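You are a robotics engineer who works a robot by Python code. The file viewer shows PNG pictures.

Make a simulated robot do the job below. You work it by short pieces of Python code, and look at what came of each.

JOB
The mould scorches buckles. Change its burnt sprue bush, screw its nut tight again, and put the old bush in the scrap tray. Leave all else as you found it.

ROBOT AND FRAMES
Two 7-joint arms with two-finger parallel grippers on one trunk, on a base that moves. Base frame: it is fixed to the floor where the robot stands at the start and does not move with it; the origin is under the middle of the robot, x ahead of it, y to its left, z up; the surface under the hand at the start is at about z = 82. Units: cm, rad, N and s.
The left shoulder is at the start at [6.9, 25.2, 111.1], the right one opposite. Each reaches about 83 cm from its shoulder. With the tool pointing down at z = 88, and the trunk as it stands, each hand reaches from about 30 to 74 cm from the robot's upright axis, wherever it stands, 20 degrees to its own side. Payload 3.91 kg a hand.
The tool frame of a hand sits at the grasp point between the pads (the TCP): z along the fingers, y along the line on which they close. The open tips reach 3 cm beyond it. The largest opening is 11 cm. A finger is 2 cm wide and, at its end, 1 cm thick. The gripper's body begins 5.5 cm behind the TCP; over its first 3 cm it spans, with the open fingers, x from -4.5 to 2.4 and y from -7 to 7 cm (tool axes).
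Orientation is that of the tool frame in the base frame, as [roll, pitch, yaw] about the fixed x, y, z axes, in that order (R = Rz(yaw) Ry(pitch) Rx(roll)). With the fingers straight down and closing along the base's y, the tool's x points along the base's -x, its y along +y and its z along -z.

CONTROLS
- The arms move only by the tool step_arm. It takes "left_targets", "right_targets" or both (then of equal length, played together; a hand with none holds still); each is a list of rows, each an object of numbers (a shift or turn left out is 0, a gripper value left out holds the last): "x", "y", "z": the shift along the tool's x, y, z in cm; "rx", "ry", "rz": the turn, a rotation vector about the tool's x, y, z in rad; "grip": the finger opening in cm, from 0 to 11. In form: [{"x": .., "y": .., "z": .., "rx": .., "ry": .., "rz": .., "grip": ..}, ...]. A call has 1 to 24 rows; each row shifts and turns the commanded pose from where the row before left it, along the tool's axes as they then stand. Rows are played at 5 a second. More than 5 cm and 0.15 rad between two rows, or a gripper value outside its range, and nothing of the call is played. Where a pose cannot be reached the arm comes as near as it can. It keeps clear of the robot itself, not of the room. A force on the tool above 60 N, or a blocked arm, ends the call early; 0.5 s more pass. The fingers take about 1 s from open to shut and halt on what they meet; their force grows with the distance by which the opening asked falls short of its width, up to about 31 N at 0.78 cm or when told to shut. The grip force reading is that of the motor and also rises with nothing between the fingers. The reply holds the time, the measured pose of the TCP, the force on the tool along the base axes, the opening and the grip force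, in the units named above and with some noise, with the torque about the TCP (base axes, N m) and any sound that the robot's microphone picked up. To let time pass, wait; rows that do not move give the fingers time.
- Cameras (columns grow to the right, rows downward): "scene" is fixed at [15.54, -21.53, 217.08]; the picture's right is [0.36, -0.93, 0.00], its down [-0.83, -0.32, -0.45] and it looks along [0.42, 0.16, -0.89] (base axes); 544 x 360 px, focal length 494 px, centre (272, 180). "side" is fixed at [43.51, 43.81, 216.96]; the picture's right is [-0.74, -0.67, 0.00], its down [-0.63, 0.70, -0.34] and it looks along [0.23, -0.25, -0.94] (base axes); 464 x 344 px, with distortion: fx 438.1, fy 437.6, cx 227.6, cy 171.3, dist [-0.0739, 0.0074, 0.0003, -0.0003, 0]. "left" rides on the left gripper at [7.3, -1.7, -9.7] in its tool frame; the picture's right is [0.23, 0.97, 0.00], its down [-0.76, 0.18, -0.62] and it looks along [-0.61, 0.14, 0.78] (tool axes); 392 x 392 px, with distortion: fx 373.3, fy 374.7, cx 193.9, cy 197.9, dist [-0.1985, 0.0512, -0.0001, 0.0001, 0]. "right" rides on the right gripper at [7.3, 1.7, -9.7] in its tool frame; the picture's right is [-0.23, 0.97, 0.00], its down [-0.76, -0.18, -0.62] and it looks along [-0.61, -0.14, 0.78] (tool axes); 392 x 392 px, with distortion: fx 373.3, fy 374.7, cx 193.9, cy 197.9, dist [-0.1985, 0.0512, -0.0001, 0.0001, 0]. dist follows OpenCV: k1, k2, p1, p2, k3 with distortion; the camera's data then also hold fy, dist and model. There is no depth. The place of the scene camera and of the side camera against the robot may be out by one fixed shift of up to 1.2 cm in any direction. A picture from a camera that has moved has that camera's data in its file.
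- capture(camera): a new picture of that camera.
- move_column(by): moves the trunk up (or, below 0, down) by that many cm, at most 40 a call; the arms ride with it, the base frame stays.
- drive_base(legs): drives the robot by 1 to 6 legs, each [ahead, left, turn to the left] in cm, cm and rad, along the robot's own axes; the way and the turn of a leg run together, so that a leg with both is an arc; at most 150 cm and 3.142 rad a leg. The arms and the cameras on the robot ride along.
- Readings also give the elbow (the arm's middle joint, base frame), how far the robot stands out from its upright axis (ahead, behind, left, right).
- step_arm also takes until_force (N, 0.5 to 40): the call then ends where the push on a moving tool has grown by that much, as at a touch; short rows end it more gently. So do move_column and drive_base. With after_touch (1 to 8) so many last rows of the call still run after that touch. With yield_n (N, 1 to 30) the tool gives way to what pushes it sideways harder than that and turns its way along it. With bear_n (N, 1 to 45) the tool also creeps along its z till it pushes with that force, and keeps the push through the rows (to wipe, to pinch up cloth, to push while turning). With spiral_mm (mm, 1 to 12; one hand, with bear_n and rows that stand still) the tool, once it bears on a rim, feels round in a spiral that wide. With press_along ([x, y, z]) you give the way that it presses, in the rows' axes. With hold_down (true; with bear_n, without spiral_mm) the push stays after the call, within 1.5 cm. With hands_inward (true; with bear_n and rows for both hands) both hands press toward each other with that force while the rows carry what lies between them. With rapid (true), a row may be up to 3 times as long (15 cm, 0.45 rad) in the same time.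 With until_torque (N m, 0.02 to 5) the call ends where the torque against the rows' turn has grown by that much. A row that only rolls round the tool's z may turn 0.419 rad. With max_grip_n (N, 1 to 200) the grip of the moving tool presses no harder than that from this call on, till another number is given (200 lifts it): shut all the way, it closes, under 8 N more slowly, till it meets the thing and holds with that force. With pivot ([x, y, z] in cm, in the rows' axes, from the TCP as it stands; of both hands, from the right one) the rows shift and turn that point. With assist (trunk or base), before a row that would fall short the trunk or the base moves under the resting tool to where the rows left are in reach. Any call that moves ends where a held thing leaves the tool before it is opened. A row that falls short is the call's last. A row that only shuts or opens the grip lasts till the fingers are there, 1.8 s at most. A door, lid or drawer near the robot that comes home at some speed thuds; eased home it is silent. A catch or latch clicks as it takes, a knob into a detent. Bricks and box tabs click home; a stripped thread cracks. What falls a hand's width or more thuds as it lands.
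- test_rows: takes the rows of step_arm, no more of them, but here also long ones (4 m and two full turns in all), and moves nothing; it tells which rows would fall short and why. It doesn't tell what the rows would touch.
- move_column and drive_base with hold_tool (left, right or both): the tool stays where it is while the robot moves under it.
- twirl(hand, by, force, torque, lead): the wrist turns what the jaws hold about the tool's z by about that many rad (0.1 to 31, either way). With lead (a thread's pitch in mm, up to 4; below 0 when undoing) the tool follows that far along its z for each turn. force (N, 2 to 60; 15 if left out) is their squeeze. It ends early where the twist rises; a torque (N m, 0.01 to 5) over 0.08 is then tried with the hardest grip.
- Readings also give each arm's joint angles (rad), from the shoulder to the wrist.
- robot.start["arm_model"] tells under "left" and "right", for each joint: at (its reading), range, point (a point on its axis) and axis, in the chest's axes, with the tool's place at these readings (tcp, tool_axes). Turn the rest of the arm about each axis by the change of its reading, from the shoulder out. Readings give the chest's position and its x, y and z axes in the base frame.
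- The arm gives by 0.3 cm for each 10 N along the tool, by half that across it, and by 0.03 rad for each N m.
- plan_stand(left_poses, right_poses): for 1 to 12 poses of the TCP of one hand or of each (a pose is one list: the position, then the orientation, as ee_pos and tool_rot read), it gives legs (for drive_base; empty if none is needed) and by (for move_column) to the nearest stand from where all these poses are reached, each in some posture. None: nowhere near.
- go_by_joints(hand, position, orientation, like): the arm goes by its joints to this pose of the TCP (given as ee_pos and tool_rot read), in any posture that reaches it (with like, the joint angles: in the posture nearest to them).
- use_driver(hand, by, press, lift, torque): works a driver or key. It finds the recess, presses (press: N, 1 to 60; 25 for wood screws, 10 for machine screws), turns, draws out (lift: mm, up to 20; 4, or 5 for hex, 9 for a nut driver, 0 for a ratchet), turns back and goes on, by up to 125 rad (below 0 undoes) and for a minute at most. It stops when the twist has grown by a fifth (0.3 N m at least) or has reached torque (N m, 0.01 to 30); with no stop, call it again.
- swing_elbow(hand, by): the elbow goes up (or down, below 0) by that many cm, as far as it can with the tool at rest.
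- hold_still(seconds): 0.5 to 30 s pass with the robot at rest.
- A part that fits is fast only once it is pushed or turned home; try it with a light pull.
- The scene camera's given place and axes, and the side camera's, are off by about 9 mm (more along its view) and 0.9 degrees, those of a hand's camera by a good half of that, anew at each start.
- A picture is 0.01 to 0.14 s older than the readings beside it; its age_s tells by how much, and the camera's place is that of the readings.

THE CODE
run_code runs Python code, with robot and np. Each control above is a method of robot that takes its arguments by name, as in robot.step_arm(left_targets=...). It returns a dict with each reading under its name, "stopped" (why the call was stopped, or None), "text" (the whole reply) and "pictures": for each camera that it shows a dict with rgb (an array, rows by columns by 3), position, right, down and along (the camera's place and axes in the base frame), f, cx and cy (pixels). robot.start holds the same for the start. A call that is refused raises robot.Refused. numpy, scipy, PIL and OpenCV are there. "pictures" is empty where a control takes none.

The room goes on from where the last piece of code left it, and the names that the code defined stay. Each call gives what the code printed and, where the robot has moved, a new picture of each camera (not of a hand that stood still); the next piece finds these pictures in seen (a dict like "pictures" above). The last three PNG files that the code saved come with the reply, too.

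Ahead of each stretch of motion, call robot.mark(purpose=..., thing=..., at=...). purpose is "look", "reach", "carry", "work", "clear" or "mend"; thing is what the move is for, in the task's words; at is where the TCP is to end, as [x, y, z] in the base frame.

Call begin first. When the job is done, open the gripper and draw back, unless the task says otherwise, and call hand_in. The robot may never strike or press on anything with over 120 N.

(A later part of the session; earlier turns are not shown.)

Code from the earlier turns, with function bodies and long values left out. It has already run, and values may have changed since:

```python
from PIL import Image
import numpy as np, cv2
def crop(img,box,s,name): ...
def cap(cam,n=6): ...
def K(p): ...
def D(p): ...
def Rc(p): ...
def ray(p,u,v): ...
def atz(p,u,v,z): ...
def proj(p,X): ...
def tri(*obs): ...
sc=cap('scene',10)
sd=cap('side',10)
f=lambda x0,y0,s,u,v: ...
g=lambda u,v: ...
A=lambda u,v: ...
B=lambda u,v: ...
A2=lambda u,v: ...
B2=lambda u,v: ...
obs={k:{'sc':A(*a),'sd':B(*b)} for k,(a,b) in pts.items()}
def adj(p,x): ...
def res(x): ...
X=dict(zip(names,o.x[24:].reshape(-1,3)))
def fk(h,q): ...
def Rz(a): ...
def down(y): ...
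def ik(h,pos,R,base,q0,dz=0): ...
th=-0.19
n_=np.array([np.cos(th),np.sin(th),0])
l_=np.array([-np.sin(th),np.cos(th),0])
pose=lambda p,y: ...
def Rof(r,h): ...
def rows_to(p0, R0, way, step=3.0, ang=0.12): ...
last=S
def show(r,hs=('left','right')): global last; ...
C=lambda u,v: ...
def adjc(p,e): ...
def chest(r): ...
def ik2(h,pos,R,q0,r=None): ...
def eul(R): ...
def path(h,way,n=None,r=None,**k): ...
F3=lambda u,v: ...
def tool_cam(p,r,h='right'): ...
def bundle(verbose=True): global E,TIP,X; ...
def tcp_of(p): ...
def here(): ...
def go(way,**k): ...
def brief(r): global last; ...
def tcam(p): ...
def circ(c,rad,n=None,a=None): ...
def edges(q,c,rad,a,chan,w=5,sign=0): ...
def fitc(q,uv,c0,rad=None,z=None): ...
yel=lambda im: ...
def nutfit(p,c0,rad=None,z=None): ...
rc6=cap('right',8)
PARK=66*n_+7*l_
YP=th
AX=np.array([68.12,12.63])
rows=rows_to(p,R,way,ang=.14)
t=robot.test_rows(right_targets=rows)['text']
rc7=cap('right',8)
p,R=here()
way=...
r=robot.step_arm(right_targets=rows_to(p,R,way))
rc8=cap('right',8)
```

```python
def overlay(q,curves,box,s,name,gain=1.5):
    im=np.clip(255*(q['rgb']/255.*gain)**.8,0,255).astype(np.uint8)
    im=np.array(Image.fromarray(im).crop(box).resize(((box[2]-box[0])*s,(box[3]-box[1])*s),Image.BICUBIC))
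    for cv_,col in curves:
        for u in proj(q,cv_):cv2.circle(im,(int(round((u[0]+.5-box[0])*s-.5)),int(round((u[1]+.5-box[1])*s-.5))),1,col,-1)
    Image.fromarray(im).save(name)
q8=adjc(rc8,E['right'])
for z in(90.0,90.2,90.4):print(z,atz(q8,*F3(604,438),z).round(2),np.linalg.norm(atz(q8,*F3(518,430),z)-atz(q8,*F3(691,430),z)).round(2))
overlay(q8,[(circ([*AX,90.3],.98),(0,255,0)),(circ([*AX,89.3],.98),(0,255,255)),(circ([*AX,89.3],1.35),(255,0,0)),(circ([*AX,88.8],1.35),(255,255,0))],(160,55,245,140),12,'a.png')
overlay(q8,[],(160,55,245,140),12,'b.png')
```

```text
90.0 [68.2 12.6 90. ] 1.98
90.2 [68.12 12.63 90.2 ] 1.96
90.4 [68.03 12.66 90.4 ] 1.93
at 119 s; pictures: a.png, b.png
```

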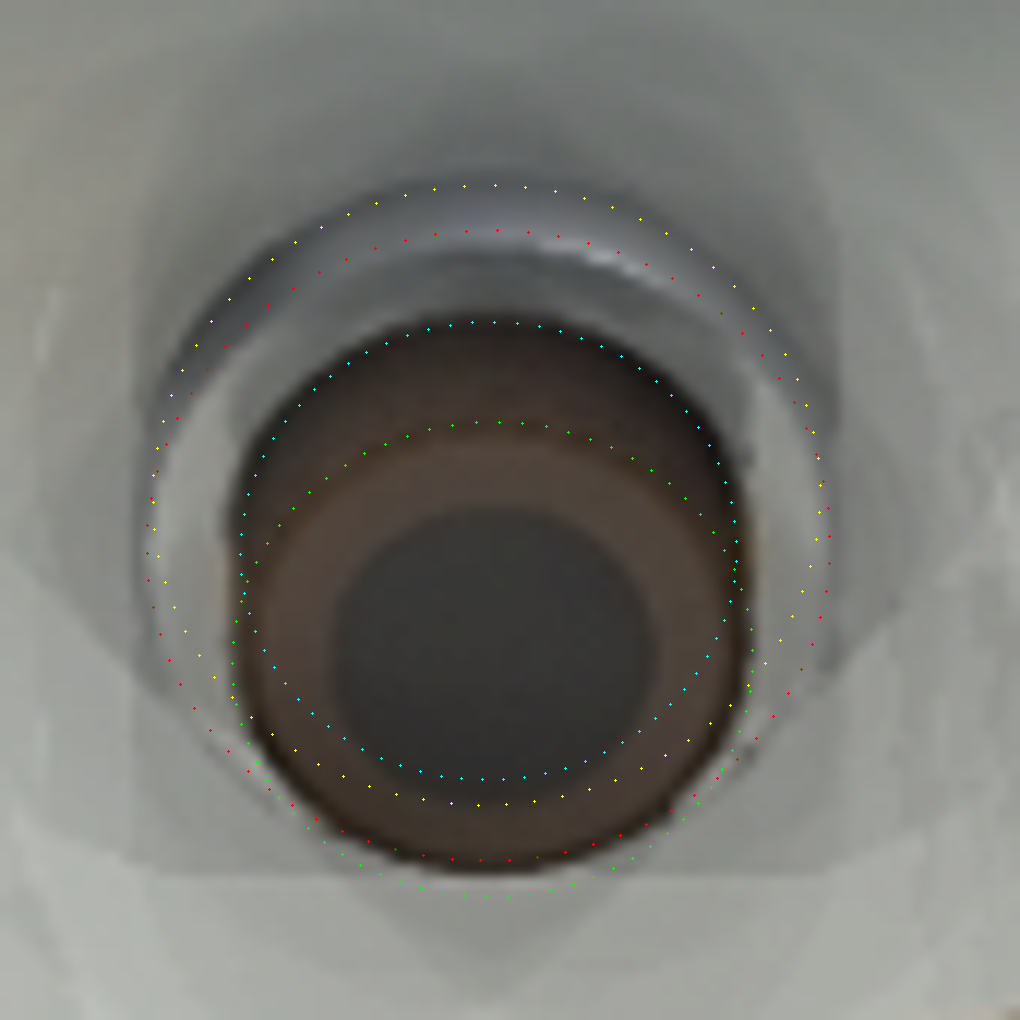

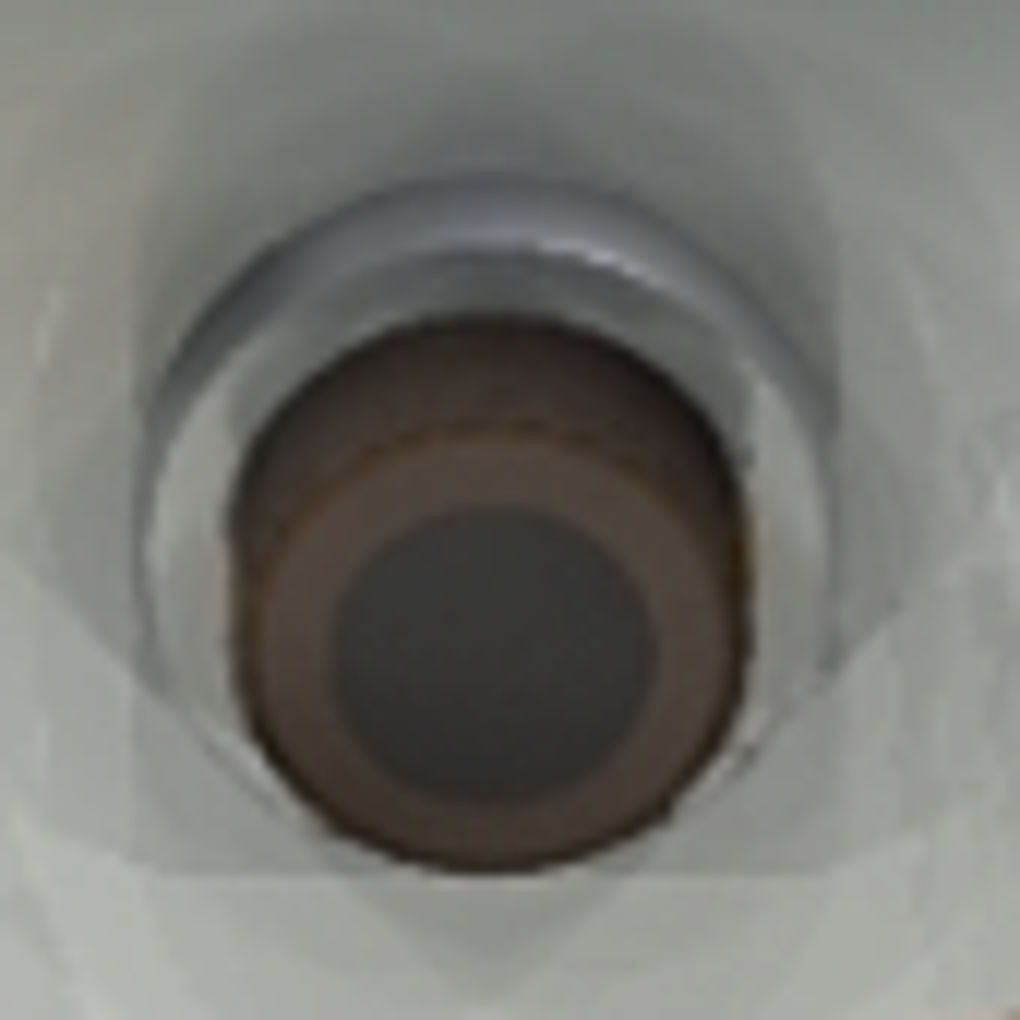

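```python
GB=np.array([*AX,92.58])
robot.mark(purpose='reach',thing='old sprue bush',at=GB.tolist())
r=go([(GB+[0,0,1.2],down(YP),3.3,1.3),(GB,down(YP),3.1,.6)],until_force=6);brief(r)
rc9=cap('right',8);q=tcam(rc9);p,R=here();zt=p[2]-90.2
overlay(q,[(circ([0,0,zt],.98),(0,255,0)),(circ([0,0,zt+.85],1.0),(0,255,255)),(circ([0,0,zt+.85],1.4),(255,0,0)),(circ([0,0,zt+1.4],1.4),(255,255,0))],(130,80,280,220),7,'a.png');print(zt)
```

```text
stopped: None | t 121.1 tcp [68.15 12.59 92.35] [-3.141e+00 -1.000e-03  2.954e+00] read [68.18, 12.58, 92.36] F [0.0, -0.9, 0.4] M [0.02, -0.02, 0.03] open 3.12 grip 0.1 q [1.937, 0.545, -1.424, 2.03, -1.641, 1.691, -1.477]
  > right joints allow a turn about the tool's z of: [4.538, -1.396]
2.1544107946287028
at 121 s; pictures: scene, right, side, a.png
```

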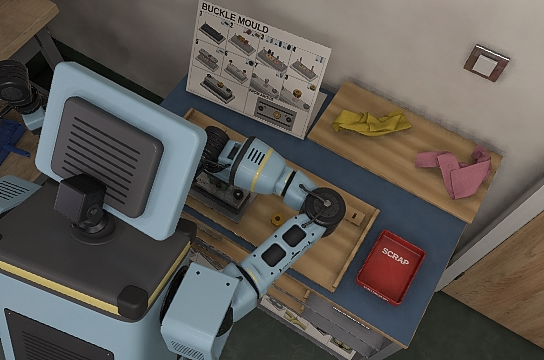

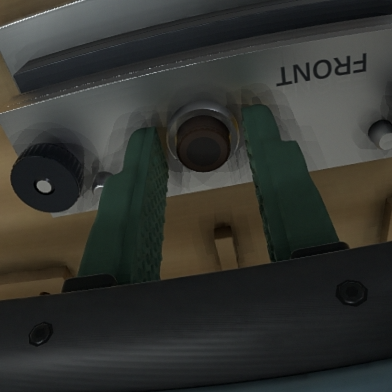

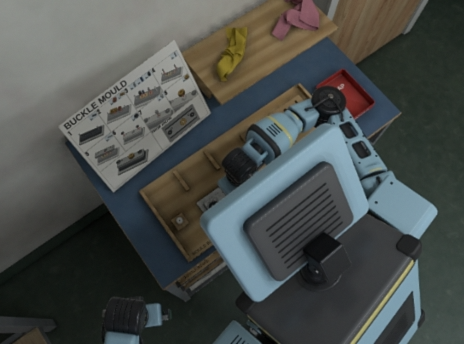

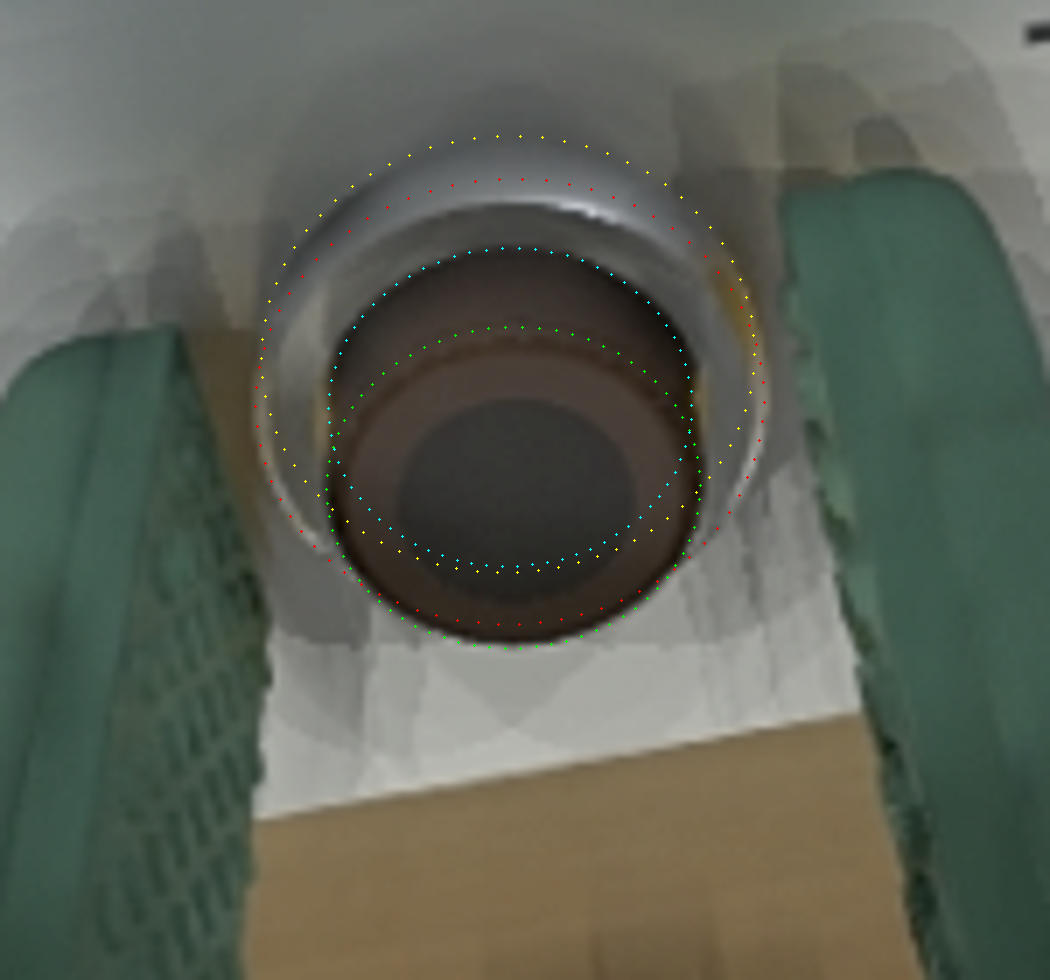

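```python
robot.mark(purpose='work',thing='old sprue bush',at=[AX[0],AX[1],96.5])
r=robot.step_arm(right_targets=[dict(z=-.12,grip=2.8),dict(grip=0.)]);brief(r)
rcA=cap('right',8);pA,RA=here()
if 1.6<r['right_opening']<2.2:
    r=robot.step_arm(right_targets=[dict(z=-.3)]*5+[dict(z=-.6)]*4,until_force=20);brief(r)
rcB=cap('right',8)
overlay(tcam(rcA),[],(130,50,280,220),6,'a.png');overlay(tcam(rcB),[],(130,50,280,220),6,'b.png')
```

```text
stopped: None | t 121.6 tcp [68.17 12.63 92.34] [-3.140e+00  2.000e-03  2.956e+00] read [68.24, 12.57, 92.43] F [-0.5, 1.0, 0.4] M [0.03, 0.02, 0.0] open 2.77 grip 30.9 q [1.939, 0.545, -1.422, 2.03, -1.641, 1.691, -1.477]
  > right joints allow a turn about the tool's z of: [4.538, -1.396]
at 122 s; pictures: scene, right, side, a.png, b.png
```

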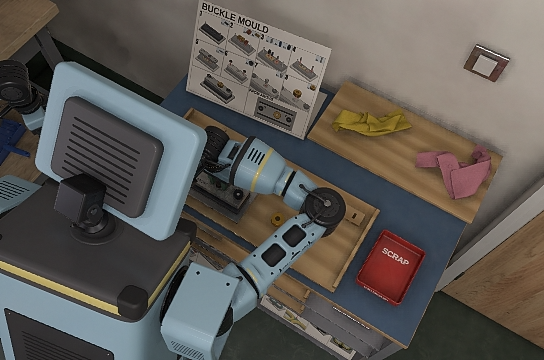

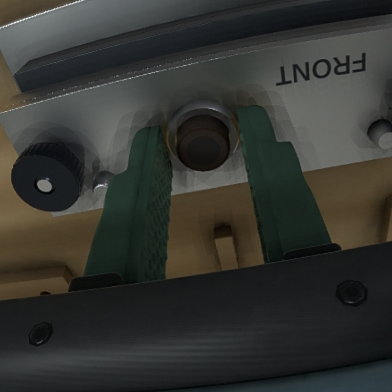

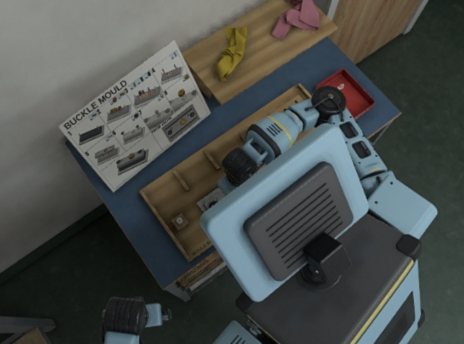

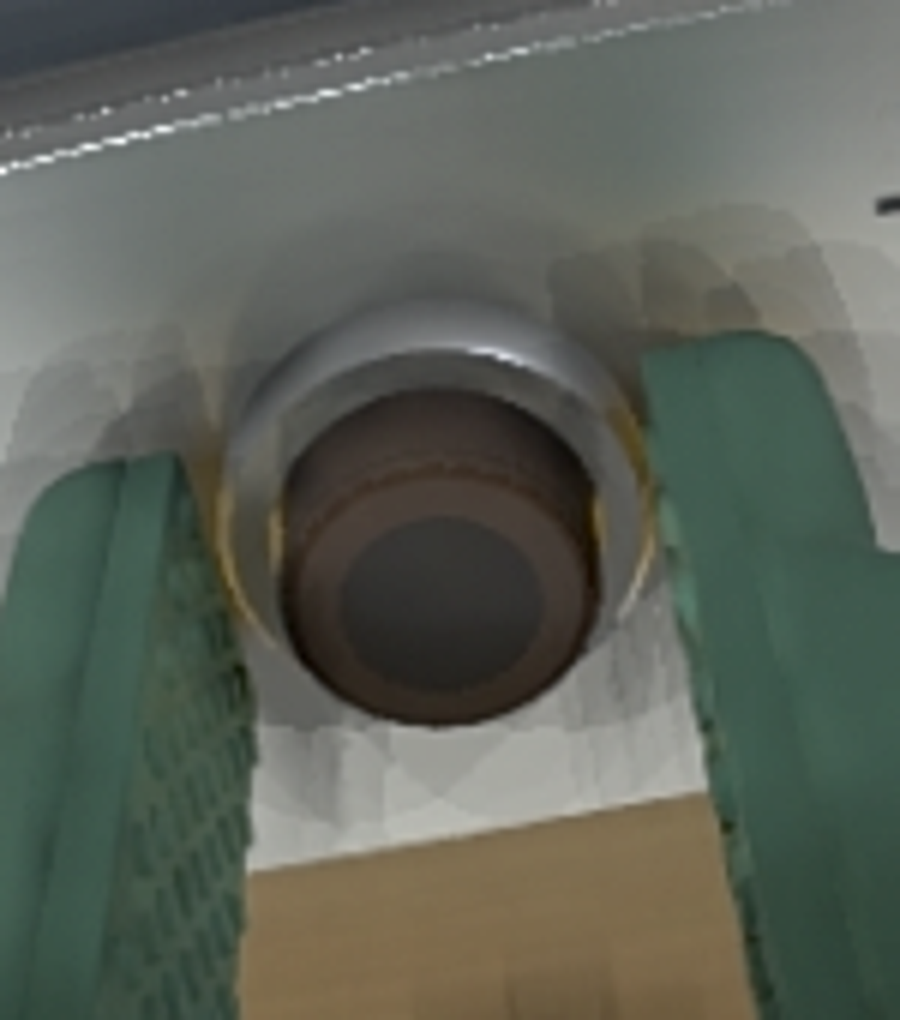

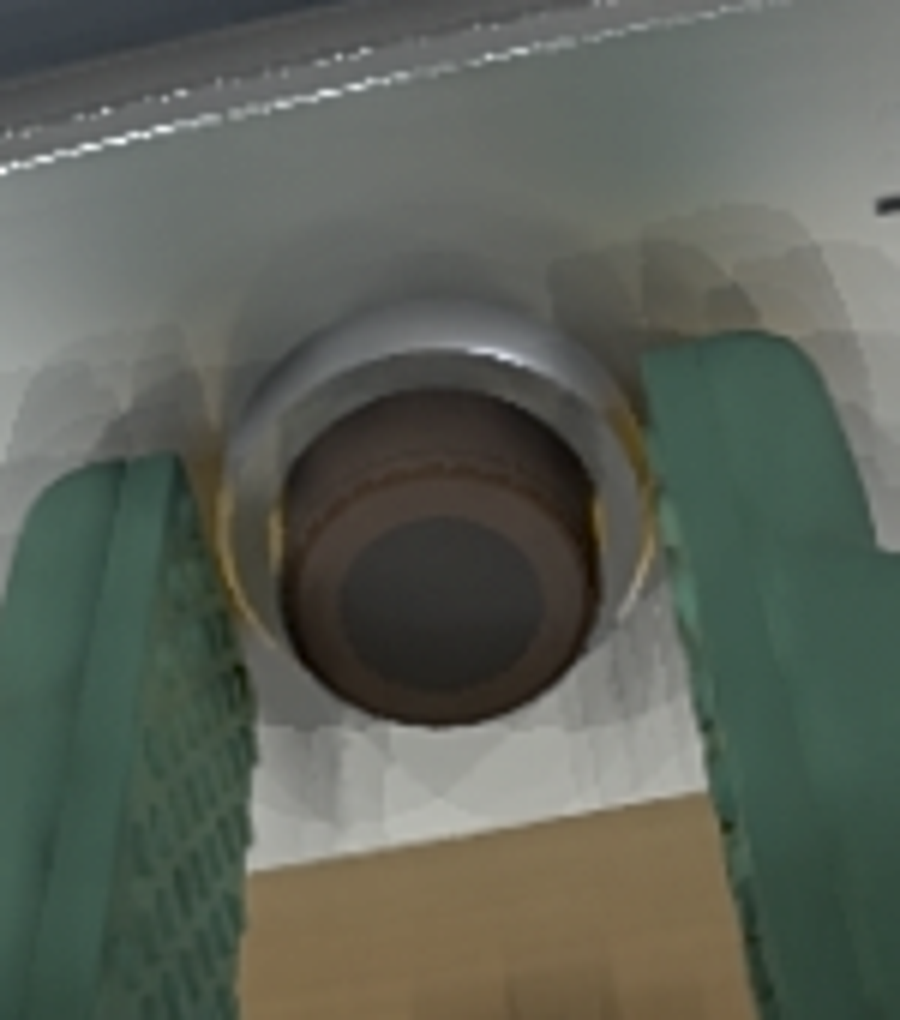

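```python
robot.mark(purpose='mend',thing='old sprue bush',at=[AX[0],AX[1],92.62])
r=robot.step_arm(right_targets=[dict(grip=3.15),dict(z=-.2)]);brief(r)
rcA=cap('right',8);q=tcam(rcA);p,R=here()
def bushfit(pic,c0,rad=.62,w=5,sign=0,chan=lambda im:im[...,0]-im[...,2]):
    q=tcam(pic);a=np.linspace(0,2*np.pi,48,endpoint=False);uv=edges(q,c0,rad,a,chan,w=w,sign=sign);return fitc(q,uv,c0,z=c0[2]),uv.mean(0).round(2)
print(bushfit(rc9,[0,0,2.15],sign=1),bushfit(rcB,[0,0,2.15],sign=1),bushfit(rcA,[0,0,2.4],sign=1))
```

```text
stopped: None | t 122.4 tcp [68.24 12.51 92.77] [-3.142e+00  2.000e-03  2.955e+00] read [68.24, 12.58, 92.64] F [0.8, 0.5, -0.1] M [0.02, -0.02, 0.01] open 3.19 grip 0.1 q [1.944, 0.546, -1.419, 2.03, -1.634, 1.696, -1.478]
  > right joints allow a turn about the tool's z of: [4.538, -1.396]
((array([-0.05 , -0.003,  0.622]), 0.025), array([203.01, 150.58])) ((array([-0.025, -0.009,  0.624]), 0.024), array([202.85, 150.28])) ((array([0.092, 0.084, 0.613]), 0.023), array([203.57, 145.24]))
at 122 s; pictures: scene, right, side
```

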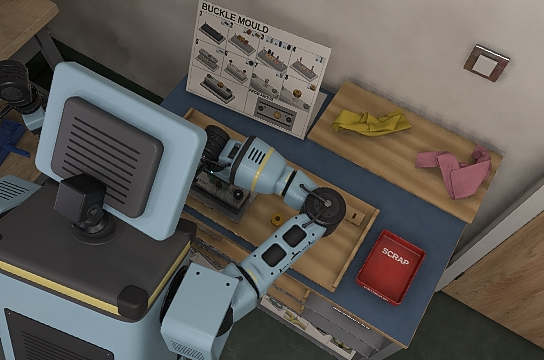

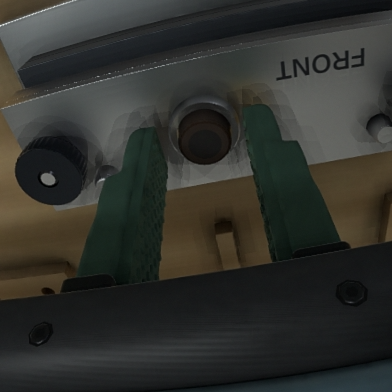

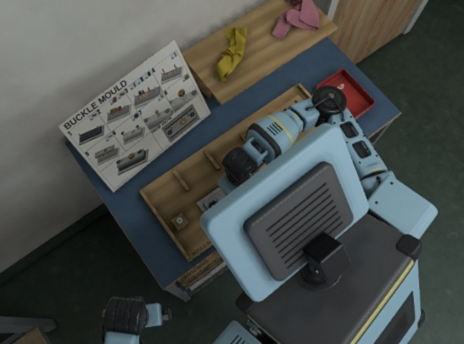

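```python
robot.mark(purpose='work',thing='old sprue bush',at=[AX[0],AX[1],96.6])
r=robot.step_arm(right_targets=[dict(grip=0.)]);brief(r)
rcA=cap('right',8);pA,RA=here()
if 1.6<r['right_opening']<2.2:
    r=robot.step_arm(right_targets=[dict(z=-.3)]*5+[dict(z=-.6)]*4,until_force=20);brief(r)
rcB=cap('right',8)
overlay(tcam(rcA),[],(130,50,280,220),6,'a.png');overlay(tcam(rcB),[],(130,50,280,220),6,'b.png')
```

```text
stopped: None | t 123.2 tcp [68.23 12.53 92.78] [-3.142e+00  2.000e-03  2.955e+00] read [68.24, 12.6, 92.66] F [-0.2, 0.1, -0.9] M [0.02, -0.02, -0.01] open 1.84 grip 31.0 q [1.944, 0.546, -1.417, 2.03, -1.632, 1.696, -1.477]
  > right joints allow a turn about the tool's z of: [4.538, -1.396]
stopped: None | t 125.5 tcp [68.26 12.53 96.81] [-3.141e+00  1.000e-03  2.955e+00] read [68.21, 12.52, 96.73] F [0.3, 1.2, -0.5] M [-0.01, -0.04, -0.01] open 1.84 grip 31.3 q [2.005, 0.538, -1.361, 2.021, -1.548, 1.752, -1.47]
  > right joints allow a turn about the tool's z of: [4.363, -1.396]
at 126 s; pictures: scene, right, side, a.png, b.png
```

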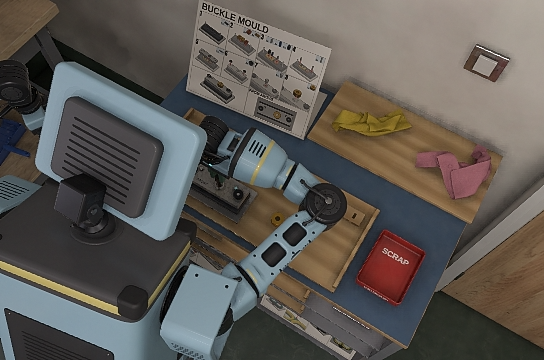

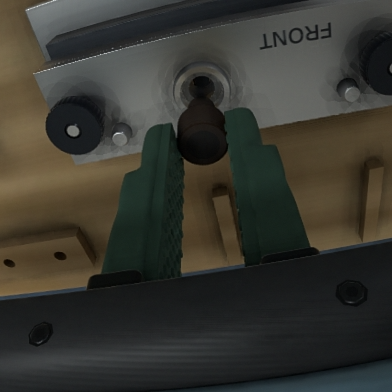

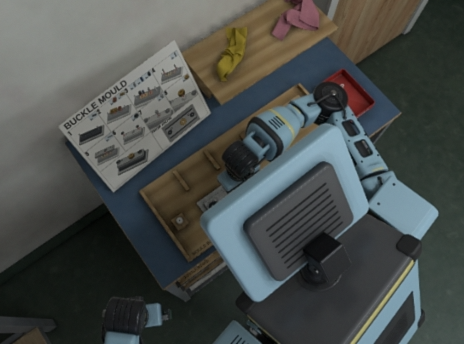

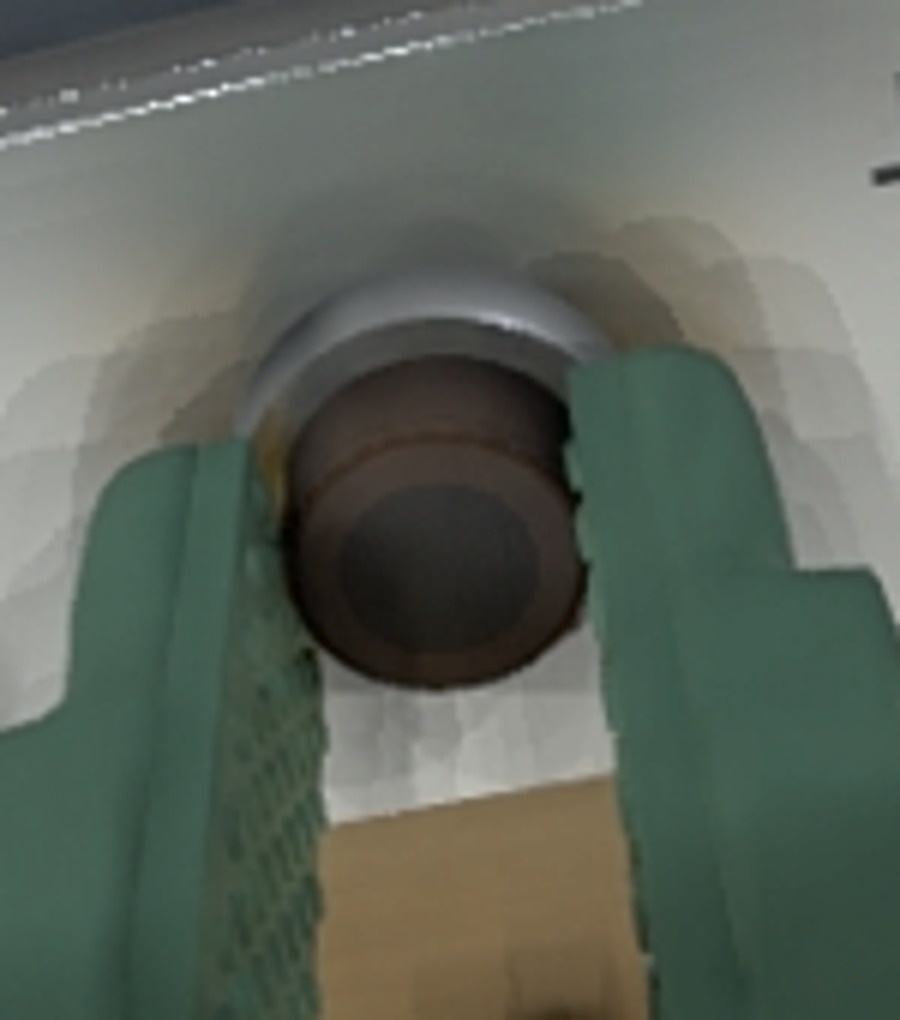

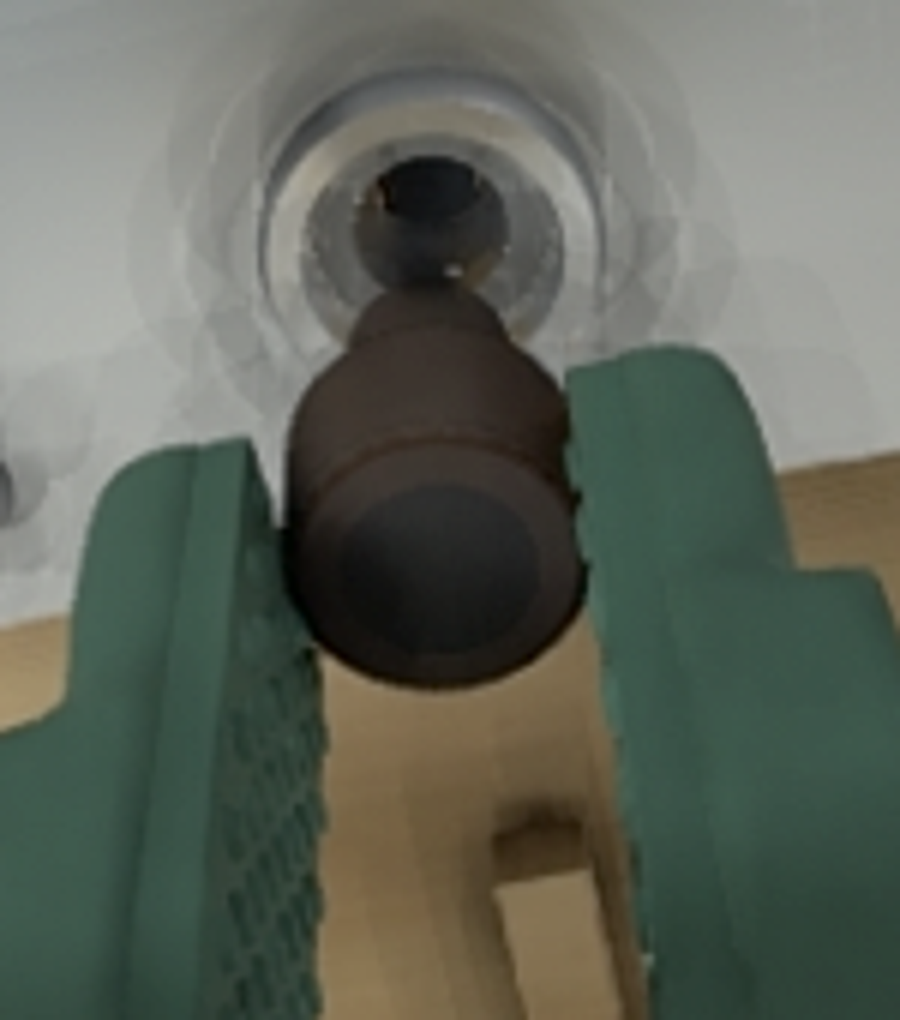

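```python
q=tcam(rcB);pB,RB=here()
bf=bushfit(rcA,[.1,0,2.5],sign=1);print(bf);cx,cy=bf[0][0][:2]
zs=pB[2]-89.45
overlay(q,[(circ([cx,cy,2.5],.95),(0,255,0)),(circ([cx,cy,3.7],1.0),(0,255,255)),(circ([cx,cy,5.7],.58),(255,0,0)),(circ([cx,cy,zs],1.05),(255,255,0)),(circ([cx,cy,zs+.3],.62),(255,0,255))],(160,55,245,175),10,'a.png',gain=2.2)
```

```text
((array([0.031, 0.02 , 0.619]), 0.046), array([202.51, 143.48]))
at 126 s; pictures: a.png
```

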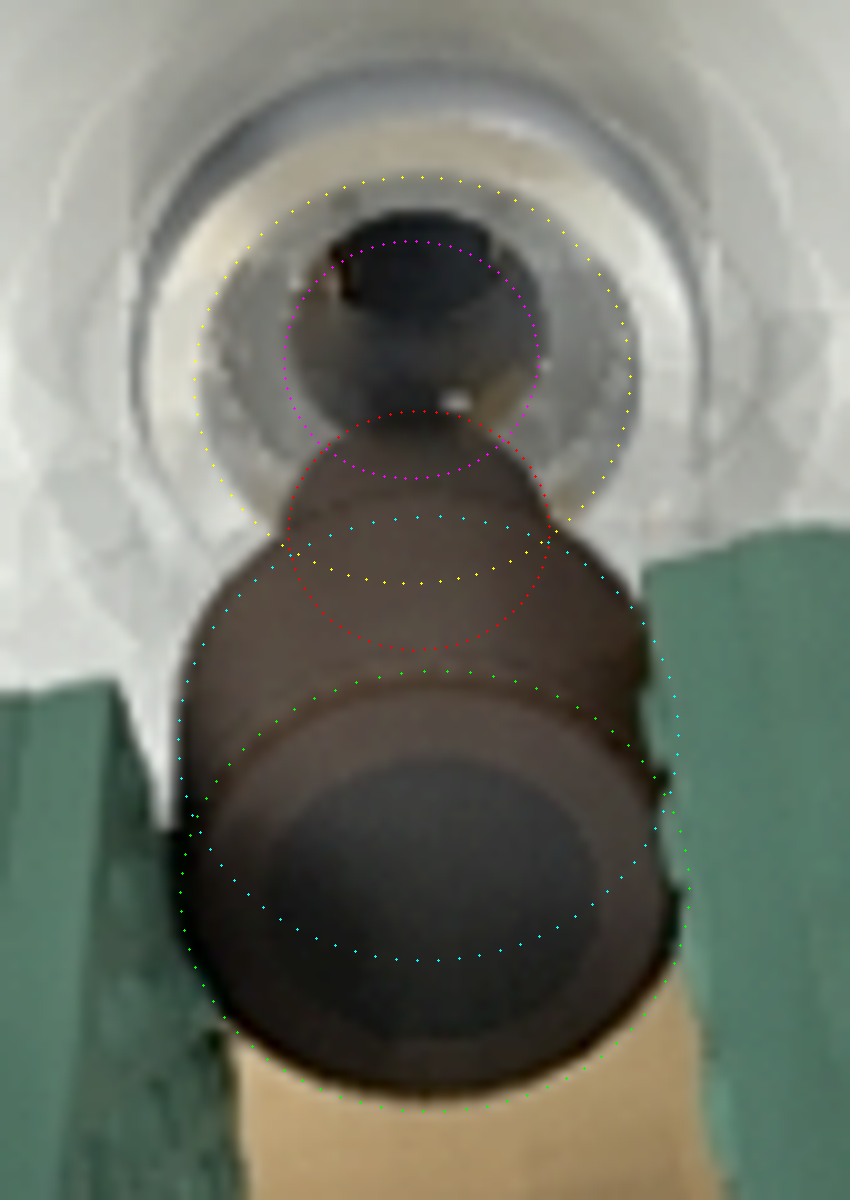

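```python
p,R=here();TR=np.array([63.3,-39.0]);YT=-.62
dirn=np.r_[TR-p[:2],0];dirn/=np.linalg.norm(dirn)
way=[(p+[0,0,1.8]+.5*dirn,R,None,2),(p+[0,0,3]+3*dirn,R,None,3),(np.r_[TR,97]-7*dirn,down(YT+.05),None,4),(np.r_[TR,95]-2*dirn,down(YT),None,3),(np.r_[TR,92.3],down(YT),None,2),(np.r_[TR,89.5],down(YT),None,1.5)]
rows=rows_to(p,R,way);t=robot.test_rows(right_targets=rows)['text'];print(len(rows),t)
if t.startswith('every'):
    robot.mark(purpose='carry',thing='old sprue bush',at=[*TR,88.1])
    r=robot.step_arm(right_targets=rows);brief(r)
    if r['stopped'] is None:
        r=robot.step_arm(right_targets=[dict(z=.25)]*10,until_force=2.5);brief(r)
```

```text
19 every row is in reach
stopped: None | t 129.8 tcp [ 63.34 -39.09  89.18] [-3.139e+00 -2.000e-03  2.522e+00] read [63.36, -39.12, 89.22] F [-0.1, -0.2, -0.3] M [0.02, 0.03, -0.02] open 1.84 grip 31.0 q [1.768, 1.667, -1.381, 1.67, -1.552, 1.456, -2.508]
  > right joints allow a turn about the tool's z of: [5.411, -0.349]
stopped: stopped in row 7 (right hand): the force on the tool changed by as much as was asked; the commanded pose now lies on the row's line, as far along as the tool got | t 131.6 tcp [ 63.18 -38.76  87.9 ] [-3.139e+00 -2.000e-03  2.521e+00] read [63.34, -38.83, 87.89] F [-0.2, 0.4, 0.4] M [0.0, -0.02, 0.0] open 1.84 grip 31.2 q [1.744, 1.665, -1.396, 1.676, -1.555, 1.414, -2.501]
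  > right joints allow a turn about the tool's z of: [5.411, -0.349]
  > stopped in row 7 (right hand): the force on the tool changed by as much as was asked; the commanded pose now lies on the row's line, as far along as the tool got
at 132 s; pictures: scene, right, side
```

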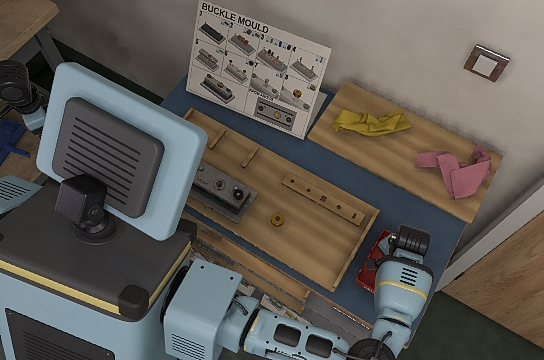

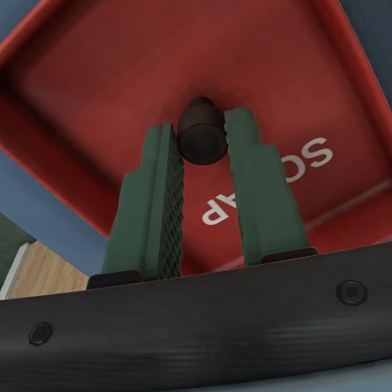

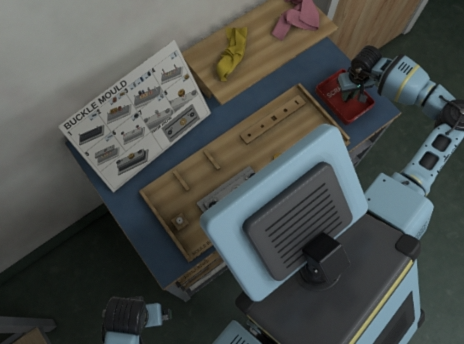

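```python
p,R=here();NB=X['newbush'].copy()
dirn=np.r_[NB[:2]-p[:2],0];dirn/=np.linalg.norm(dirn)
way=[(p+[0,0,2.5],R,3.8,2.5),(p+[0,0,5.5]+2*dirn,R,3.8,4),(np.r_[p[:2],98]+10*dirn,down(YT+.05),3.8,4.8),(np.r_[NB[:2],98]-7*dirn,down(YP),3.8,4.6),(np.r_[NB[:2],96]-1.5*dirn,down(YP),3.8,3.2),(np.r_[NB[:2],92.8],down(YP),3.8,2)]
rows=rows_to(p,R,way);t=robot.test_rows(right_targets=rows)['text'];print(len(rows),t)
if t.startswith('every'):
    robot.mark(purpose='clear',thing='old sprue bush',at=(p+[0,0,2.5]).tolist())
    r=robot.step_arm(right_targets=[dict(grip=3.8)]);print(r['stopped'],r['right_opening'])
    robot.mark(purpose='reach',thing='new sprue bush',at=[NB[0],NB[1],92.8])
    r=robot.step_arm(right_targets=rows);brief(r)
    rcC=cap('right',8);overlay(tcam(rcC),[],(110,20,300,200),6,'a.png',gain=1.2)
```

```text
20 every row is in reach
None 3.86
stopped: None | t 136.8 tcp [75.41 30.57 93.06] [3.14e+00 2.00e-03 2.95e+00] read [75.54, 30.61, 92.99] F [0.1, -0.1, 0.0] M [-0.01, 0.05, 0.01] open 3.86 grip 0.0 q [2.012, -0.035, -1.454, 1.311, -1.665, 1.665, -1.604]
  > right joints allow a turn about the tool's z of: [4.712, -1.396]
at 137 s; pictures: scene, right, side, a.png
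```

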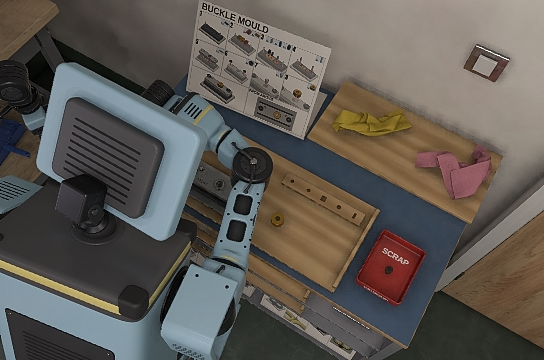

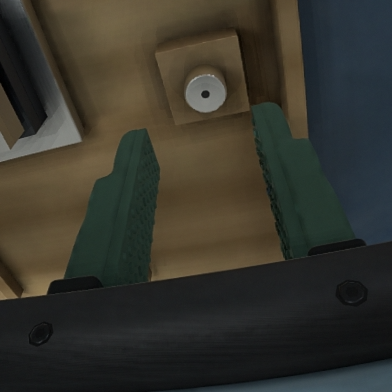

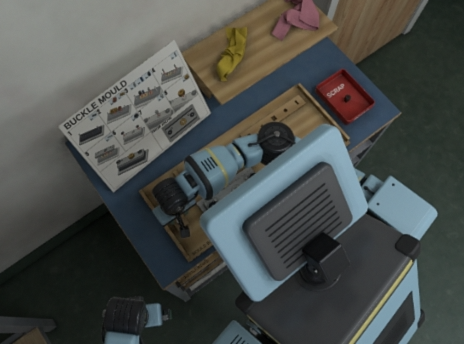

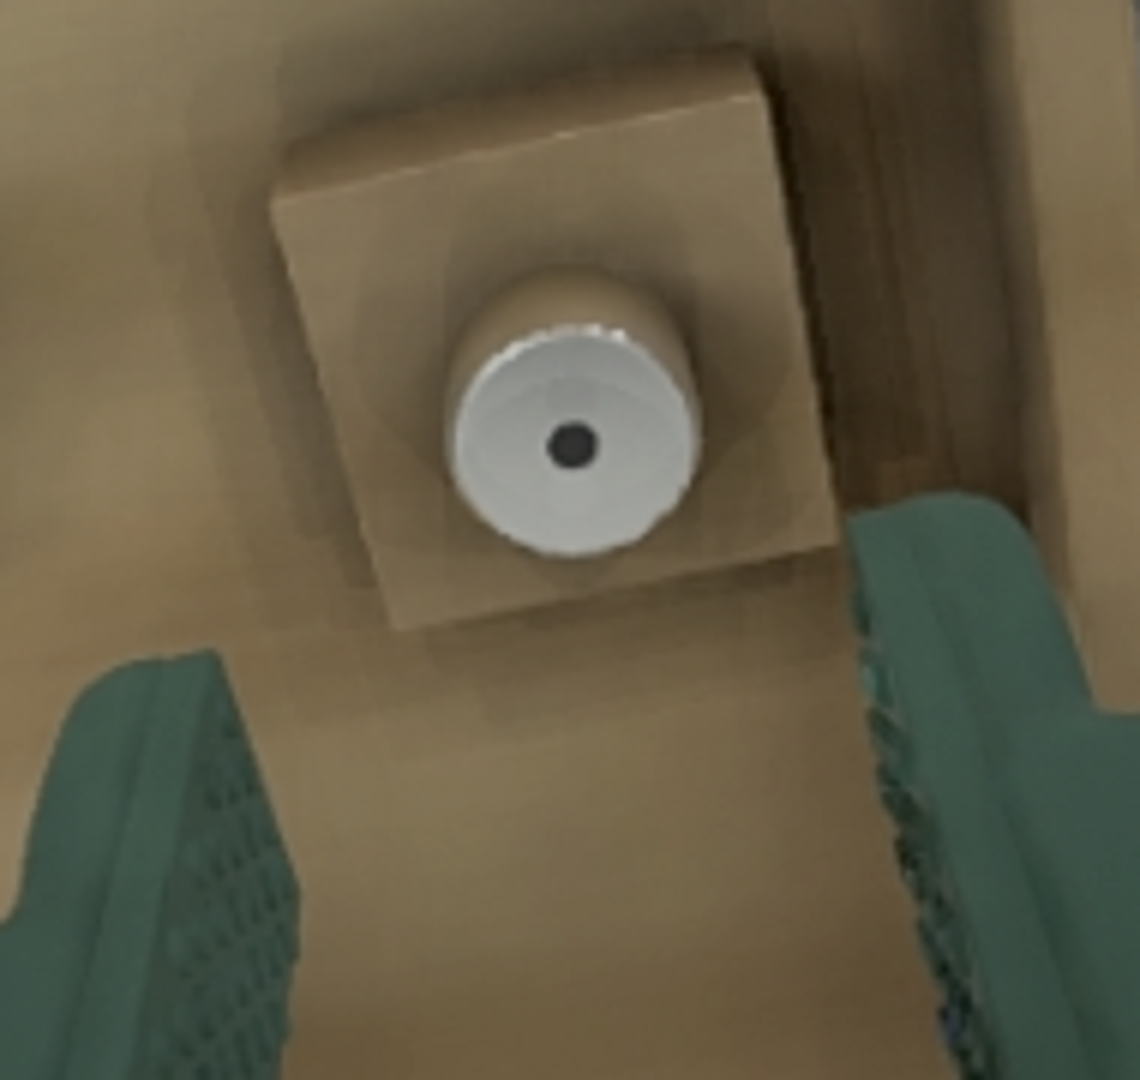

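```python
FC=lambda u,v:f(110,20,6,u,v)
qC=adjc(rcC,E['right']);scA=adjc(sc,E['scene']);sdA=adjc(sd,E['side'])
uv=FC(572,444)
print(tri((qC,*uv),(scA,*obs['newbush']['sc']),(sdA,*obs['newbush']['sd'])))
print('block corner',tri((qC,*FC(272,206)),(scA,*obs['blockFR']['sc']),(sdA,*obs['blockFR']['sd'])))
for z in(85.8,86.0,86.2,86.4):print(z,atz(qC,*uv,z).round(2),np.linalg.norm(atz(qC,*FC(450,440),z)-atz(qC,*FC(701,440),z)).round(3))
for z in(84.3,84.6):
    cs=np.array([atz(qC,*FC(*u),z) for u in[(272,206),(764,92),(838,542),(398,632)]]);print(z,cs.mean(0).round(2),np.linalg.norm(cs-np.roll(cs,1,0),axis=1).round(2))
pC,RC=here();c=atz(qC,*uv,86.1)
overlay(qC,[(circ(c,.98),(0,255,0)),(circ(c-[0,0,1.4],1.0),(0,255,255))],(170,50,240,130),12,'a.png',gain=1.2)
```

```text
(array([75.25, 30.89, 86.32]), [0.03, 0.05, 0.05])
block corner (array([73.08, 29.29, 84.58]), [0.09, 0.05, 0.12])
85.8 [75.46 30.79 85.8 ] 2.004
86.0 [75.38 30.82 86.  ] 1.98
86.2 [75.3  30.84 86.2 ] 1.956
86.4 [75.22 30.87 86.4 ] 1.932
84.3 [75.48 30.79 84.3 ] [4.07 4.11 4.1  4.06]
84.6 [75.37 30.83 84.6 ] [4.01 4.04 4.03 4.  ]
at 137 s; pictures: a.png
```

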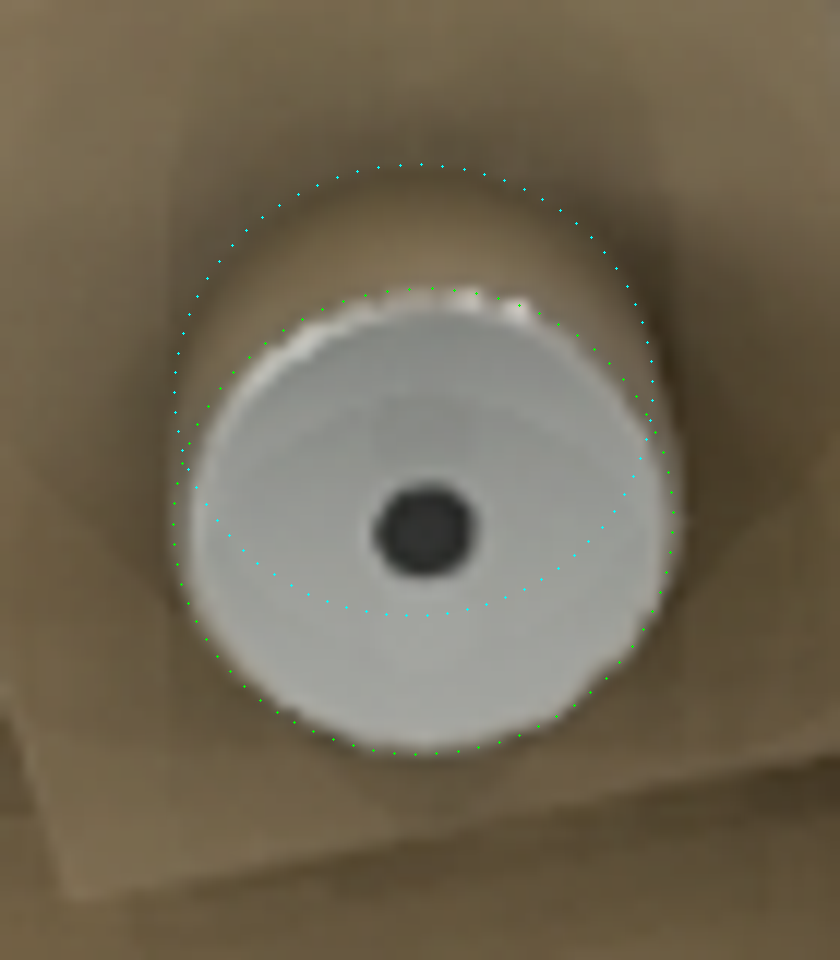

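```python
GN=np.array([75.32,30.84,88.65])
robot.mark(purpose='reach',thing='new sprue bush',at=GN.tolist())
r=go([(GN+[0,0,1.2],down(YP),3.2,1.2),(GN,down(YP),3.0,.45)],until_force=6);brief(r)
rcD=cap('right',8);q=tcam(rcD);p,R=here();zt=p[2]-86.13
def dotfit(pic,zt):
    q=tcam(pic);im=q['rgb'].astype(float).mean(2);u0,v0=proj(q,[0,0,zt])[0];u0,v0=int(u0),int(v0)
    sub=im[v0-14:v0+15,u0-14:u0+15];w=np.clip((np.median(sub)+sub.min())/2-sub,0,None)>0
    n,lab,st,ce=cv2.connectedComponentsWithStats(w.astype(np.uint8));i=1+np.argmax(st[1:,4]);uv=ce[i]+[u0-14,v0-14]
    return atz(q,*uv,zt).round(3),uv.round(2)
c,uv=dotfit(rcD,zt);print(c,uv)
a=np.linspace(0,2*np.pi,60,endpoint=False)
blu=lambda im:im[...,2]
print('r here',fitc(q,edges(q,c,.93,a,blu,w=4,sign=-1),c,z=zt))
cC,_=dotfit(rcC,pC[2]-86.13);print(cC,'r before',fitc(tcam(rcC),edges(tcam(rcC),cC,.93,a,blu,w=4,sign=-1),cC,z=cC[2]))
overlay(q,[(circ(c,.98),(0,255,0)),(circ(c+[0,0,1.4],1.0),(0,255,255))],(130,60,280,200),7,'a.png',gain=1.2)
```

```text
stopped: None | t 139.2 tcp [75.33 30.99 88.87] [3.139e+00 1.000e-03 2.949e+00] read [75.32, 30.94, 88.82] F [-0.7, 0.6, -0.2] M [0.03, 0.0, 0.0] open 3.04 grip 0.0 q [1.951, -0.044, -1.503, 1.297, -1.714, 1.604, -1.607]
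  > right joints allow a turn about the tool's z of: [4.712, -1.396]
[-0.101 -0.106  2.744] [200.39 144.79]
r here (array([-0.073, -0.105,  0.961]), 0.026)
[-0.442 -0.64   6.929] r before (array([-0.373, -0.672,  0.906]), 0.117)
at 139 s; pictures: scene, right, side, a.png
```

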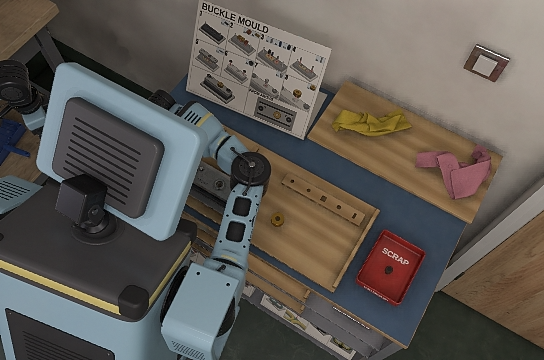

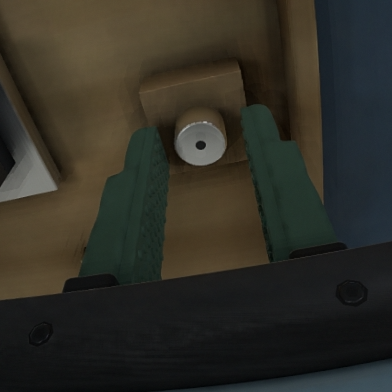

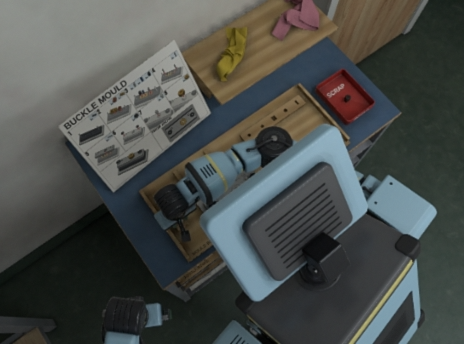

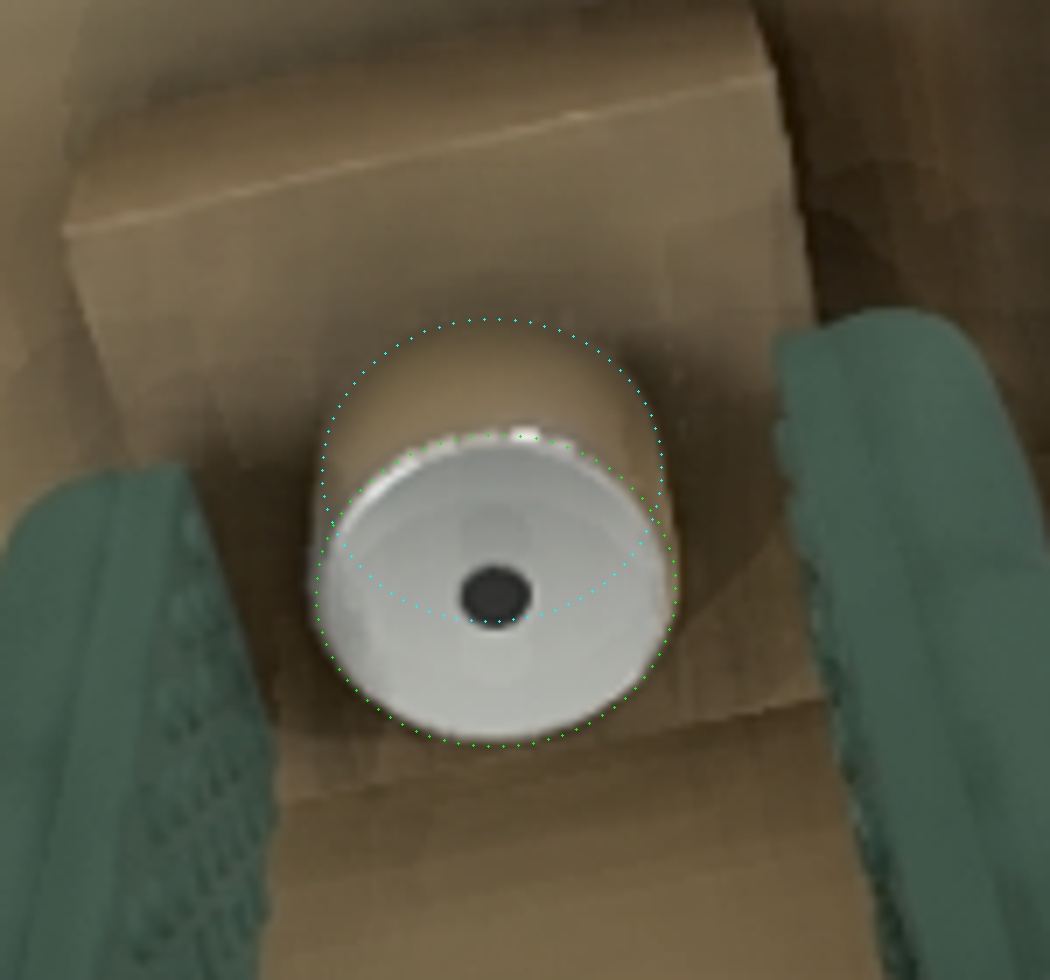

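```python
FD=lambda u,v:f(130,60,7,u,v);qD=adjc(rcD,E['right'])
print(tri((qC,*FC(572,444)),(qD,*uv)),tri((qC,*FC(272,206)),(qD,*FD(62,231))),tri((qC,*FC(764,92)),(qD,*FD(775,75))))
for z in(3.8,4.0,4.2):
    a_,b_=atz(q,*FD(62,231),z),atz(q,*FD(775,75),z);print(z,a_.round(2),b_.round(2),np.linalg.norm(a_-b_).round(3))
def width(pic,zt,v,ch):
    im=pic['rgb'].astype(float);row=ch(im)[v-1:v+2].mean(0);return np.round(row[170:235]).astype(int)
print(width(rcD,0,143,lambda im:im[...,2]));print(width(rc9,0,148,lambda im:im[...,2]))
```

```text
(array([75.21, 30.91, 86.45]), [0.04, 0.04]) (array([73.08, 29.21, 84.43]), [0.02, 0.02]) (array([73.66, 33.23, 85.05]), [0.04, 0.04])
3.8 [ 2.09 -2.02  3.8 ] [2.08 1.9  3.8 ] 3.924
4.0 [ 2.02 -2.07  4.  ] [2.   1.91 4.  ] 3.983
4.2 [ 1.94 -2.12  4.2 ] [1.93 1.92 4.2 ] 4.041
[  8   7   7  15  45  64  84 100 102 108 113 116 118 118 118 117 118 117
 116 117 117 118 118 118 121 105  51  30  26  26  26  26  25  25  32  68
 123 119 117 117 118 118 118 117 117 117 118 119 118 119 118 118 115 108
 102  67  57  11  13  17  16  14  15  16  19]
[40 33 34 35 37 38 21  9  9 12 21 22 22 23 23 23 24 22 20 22 22 22 22 22
 22 23 23 23 22 22 22 23 23 23 23 22 22 22 22 22 22 23 22 22 22 22 22 22
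 22 21 23 26 25 24 24 23 23 14  9  4 18 47 46 46 43]
at 139 s; pictures: none, as the robot has not moved
```

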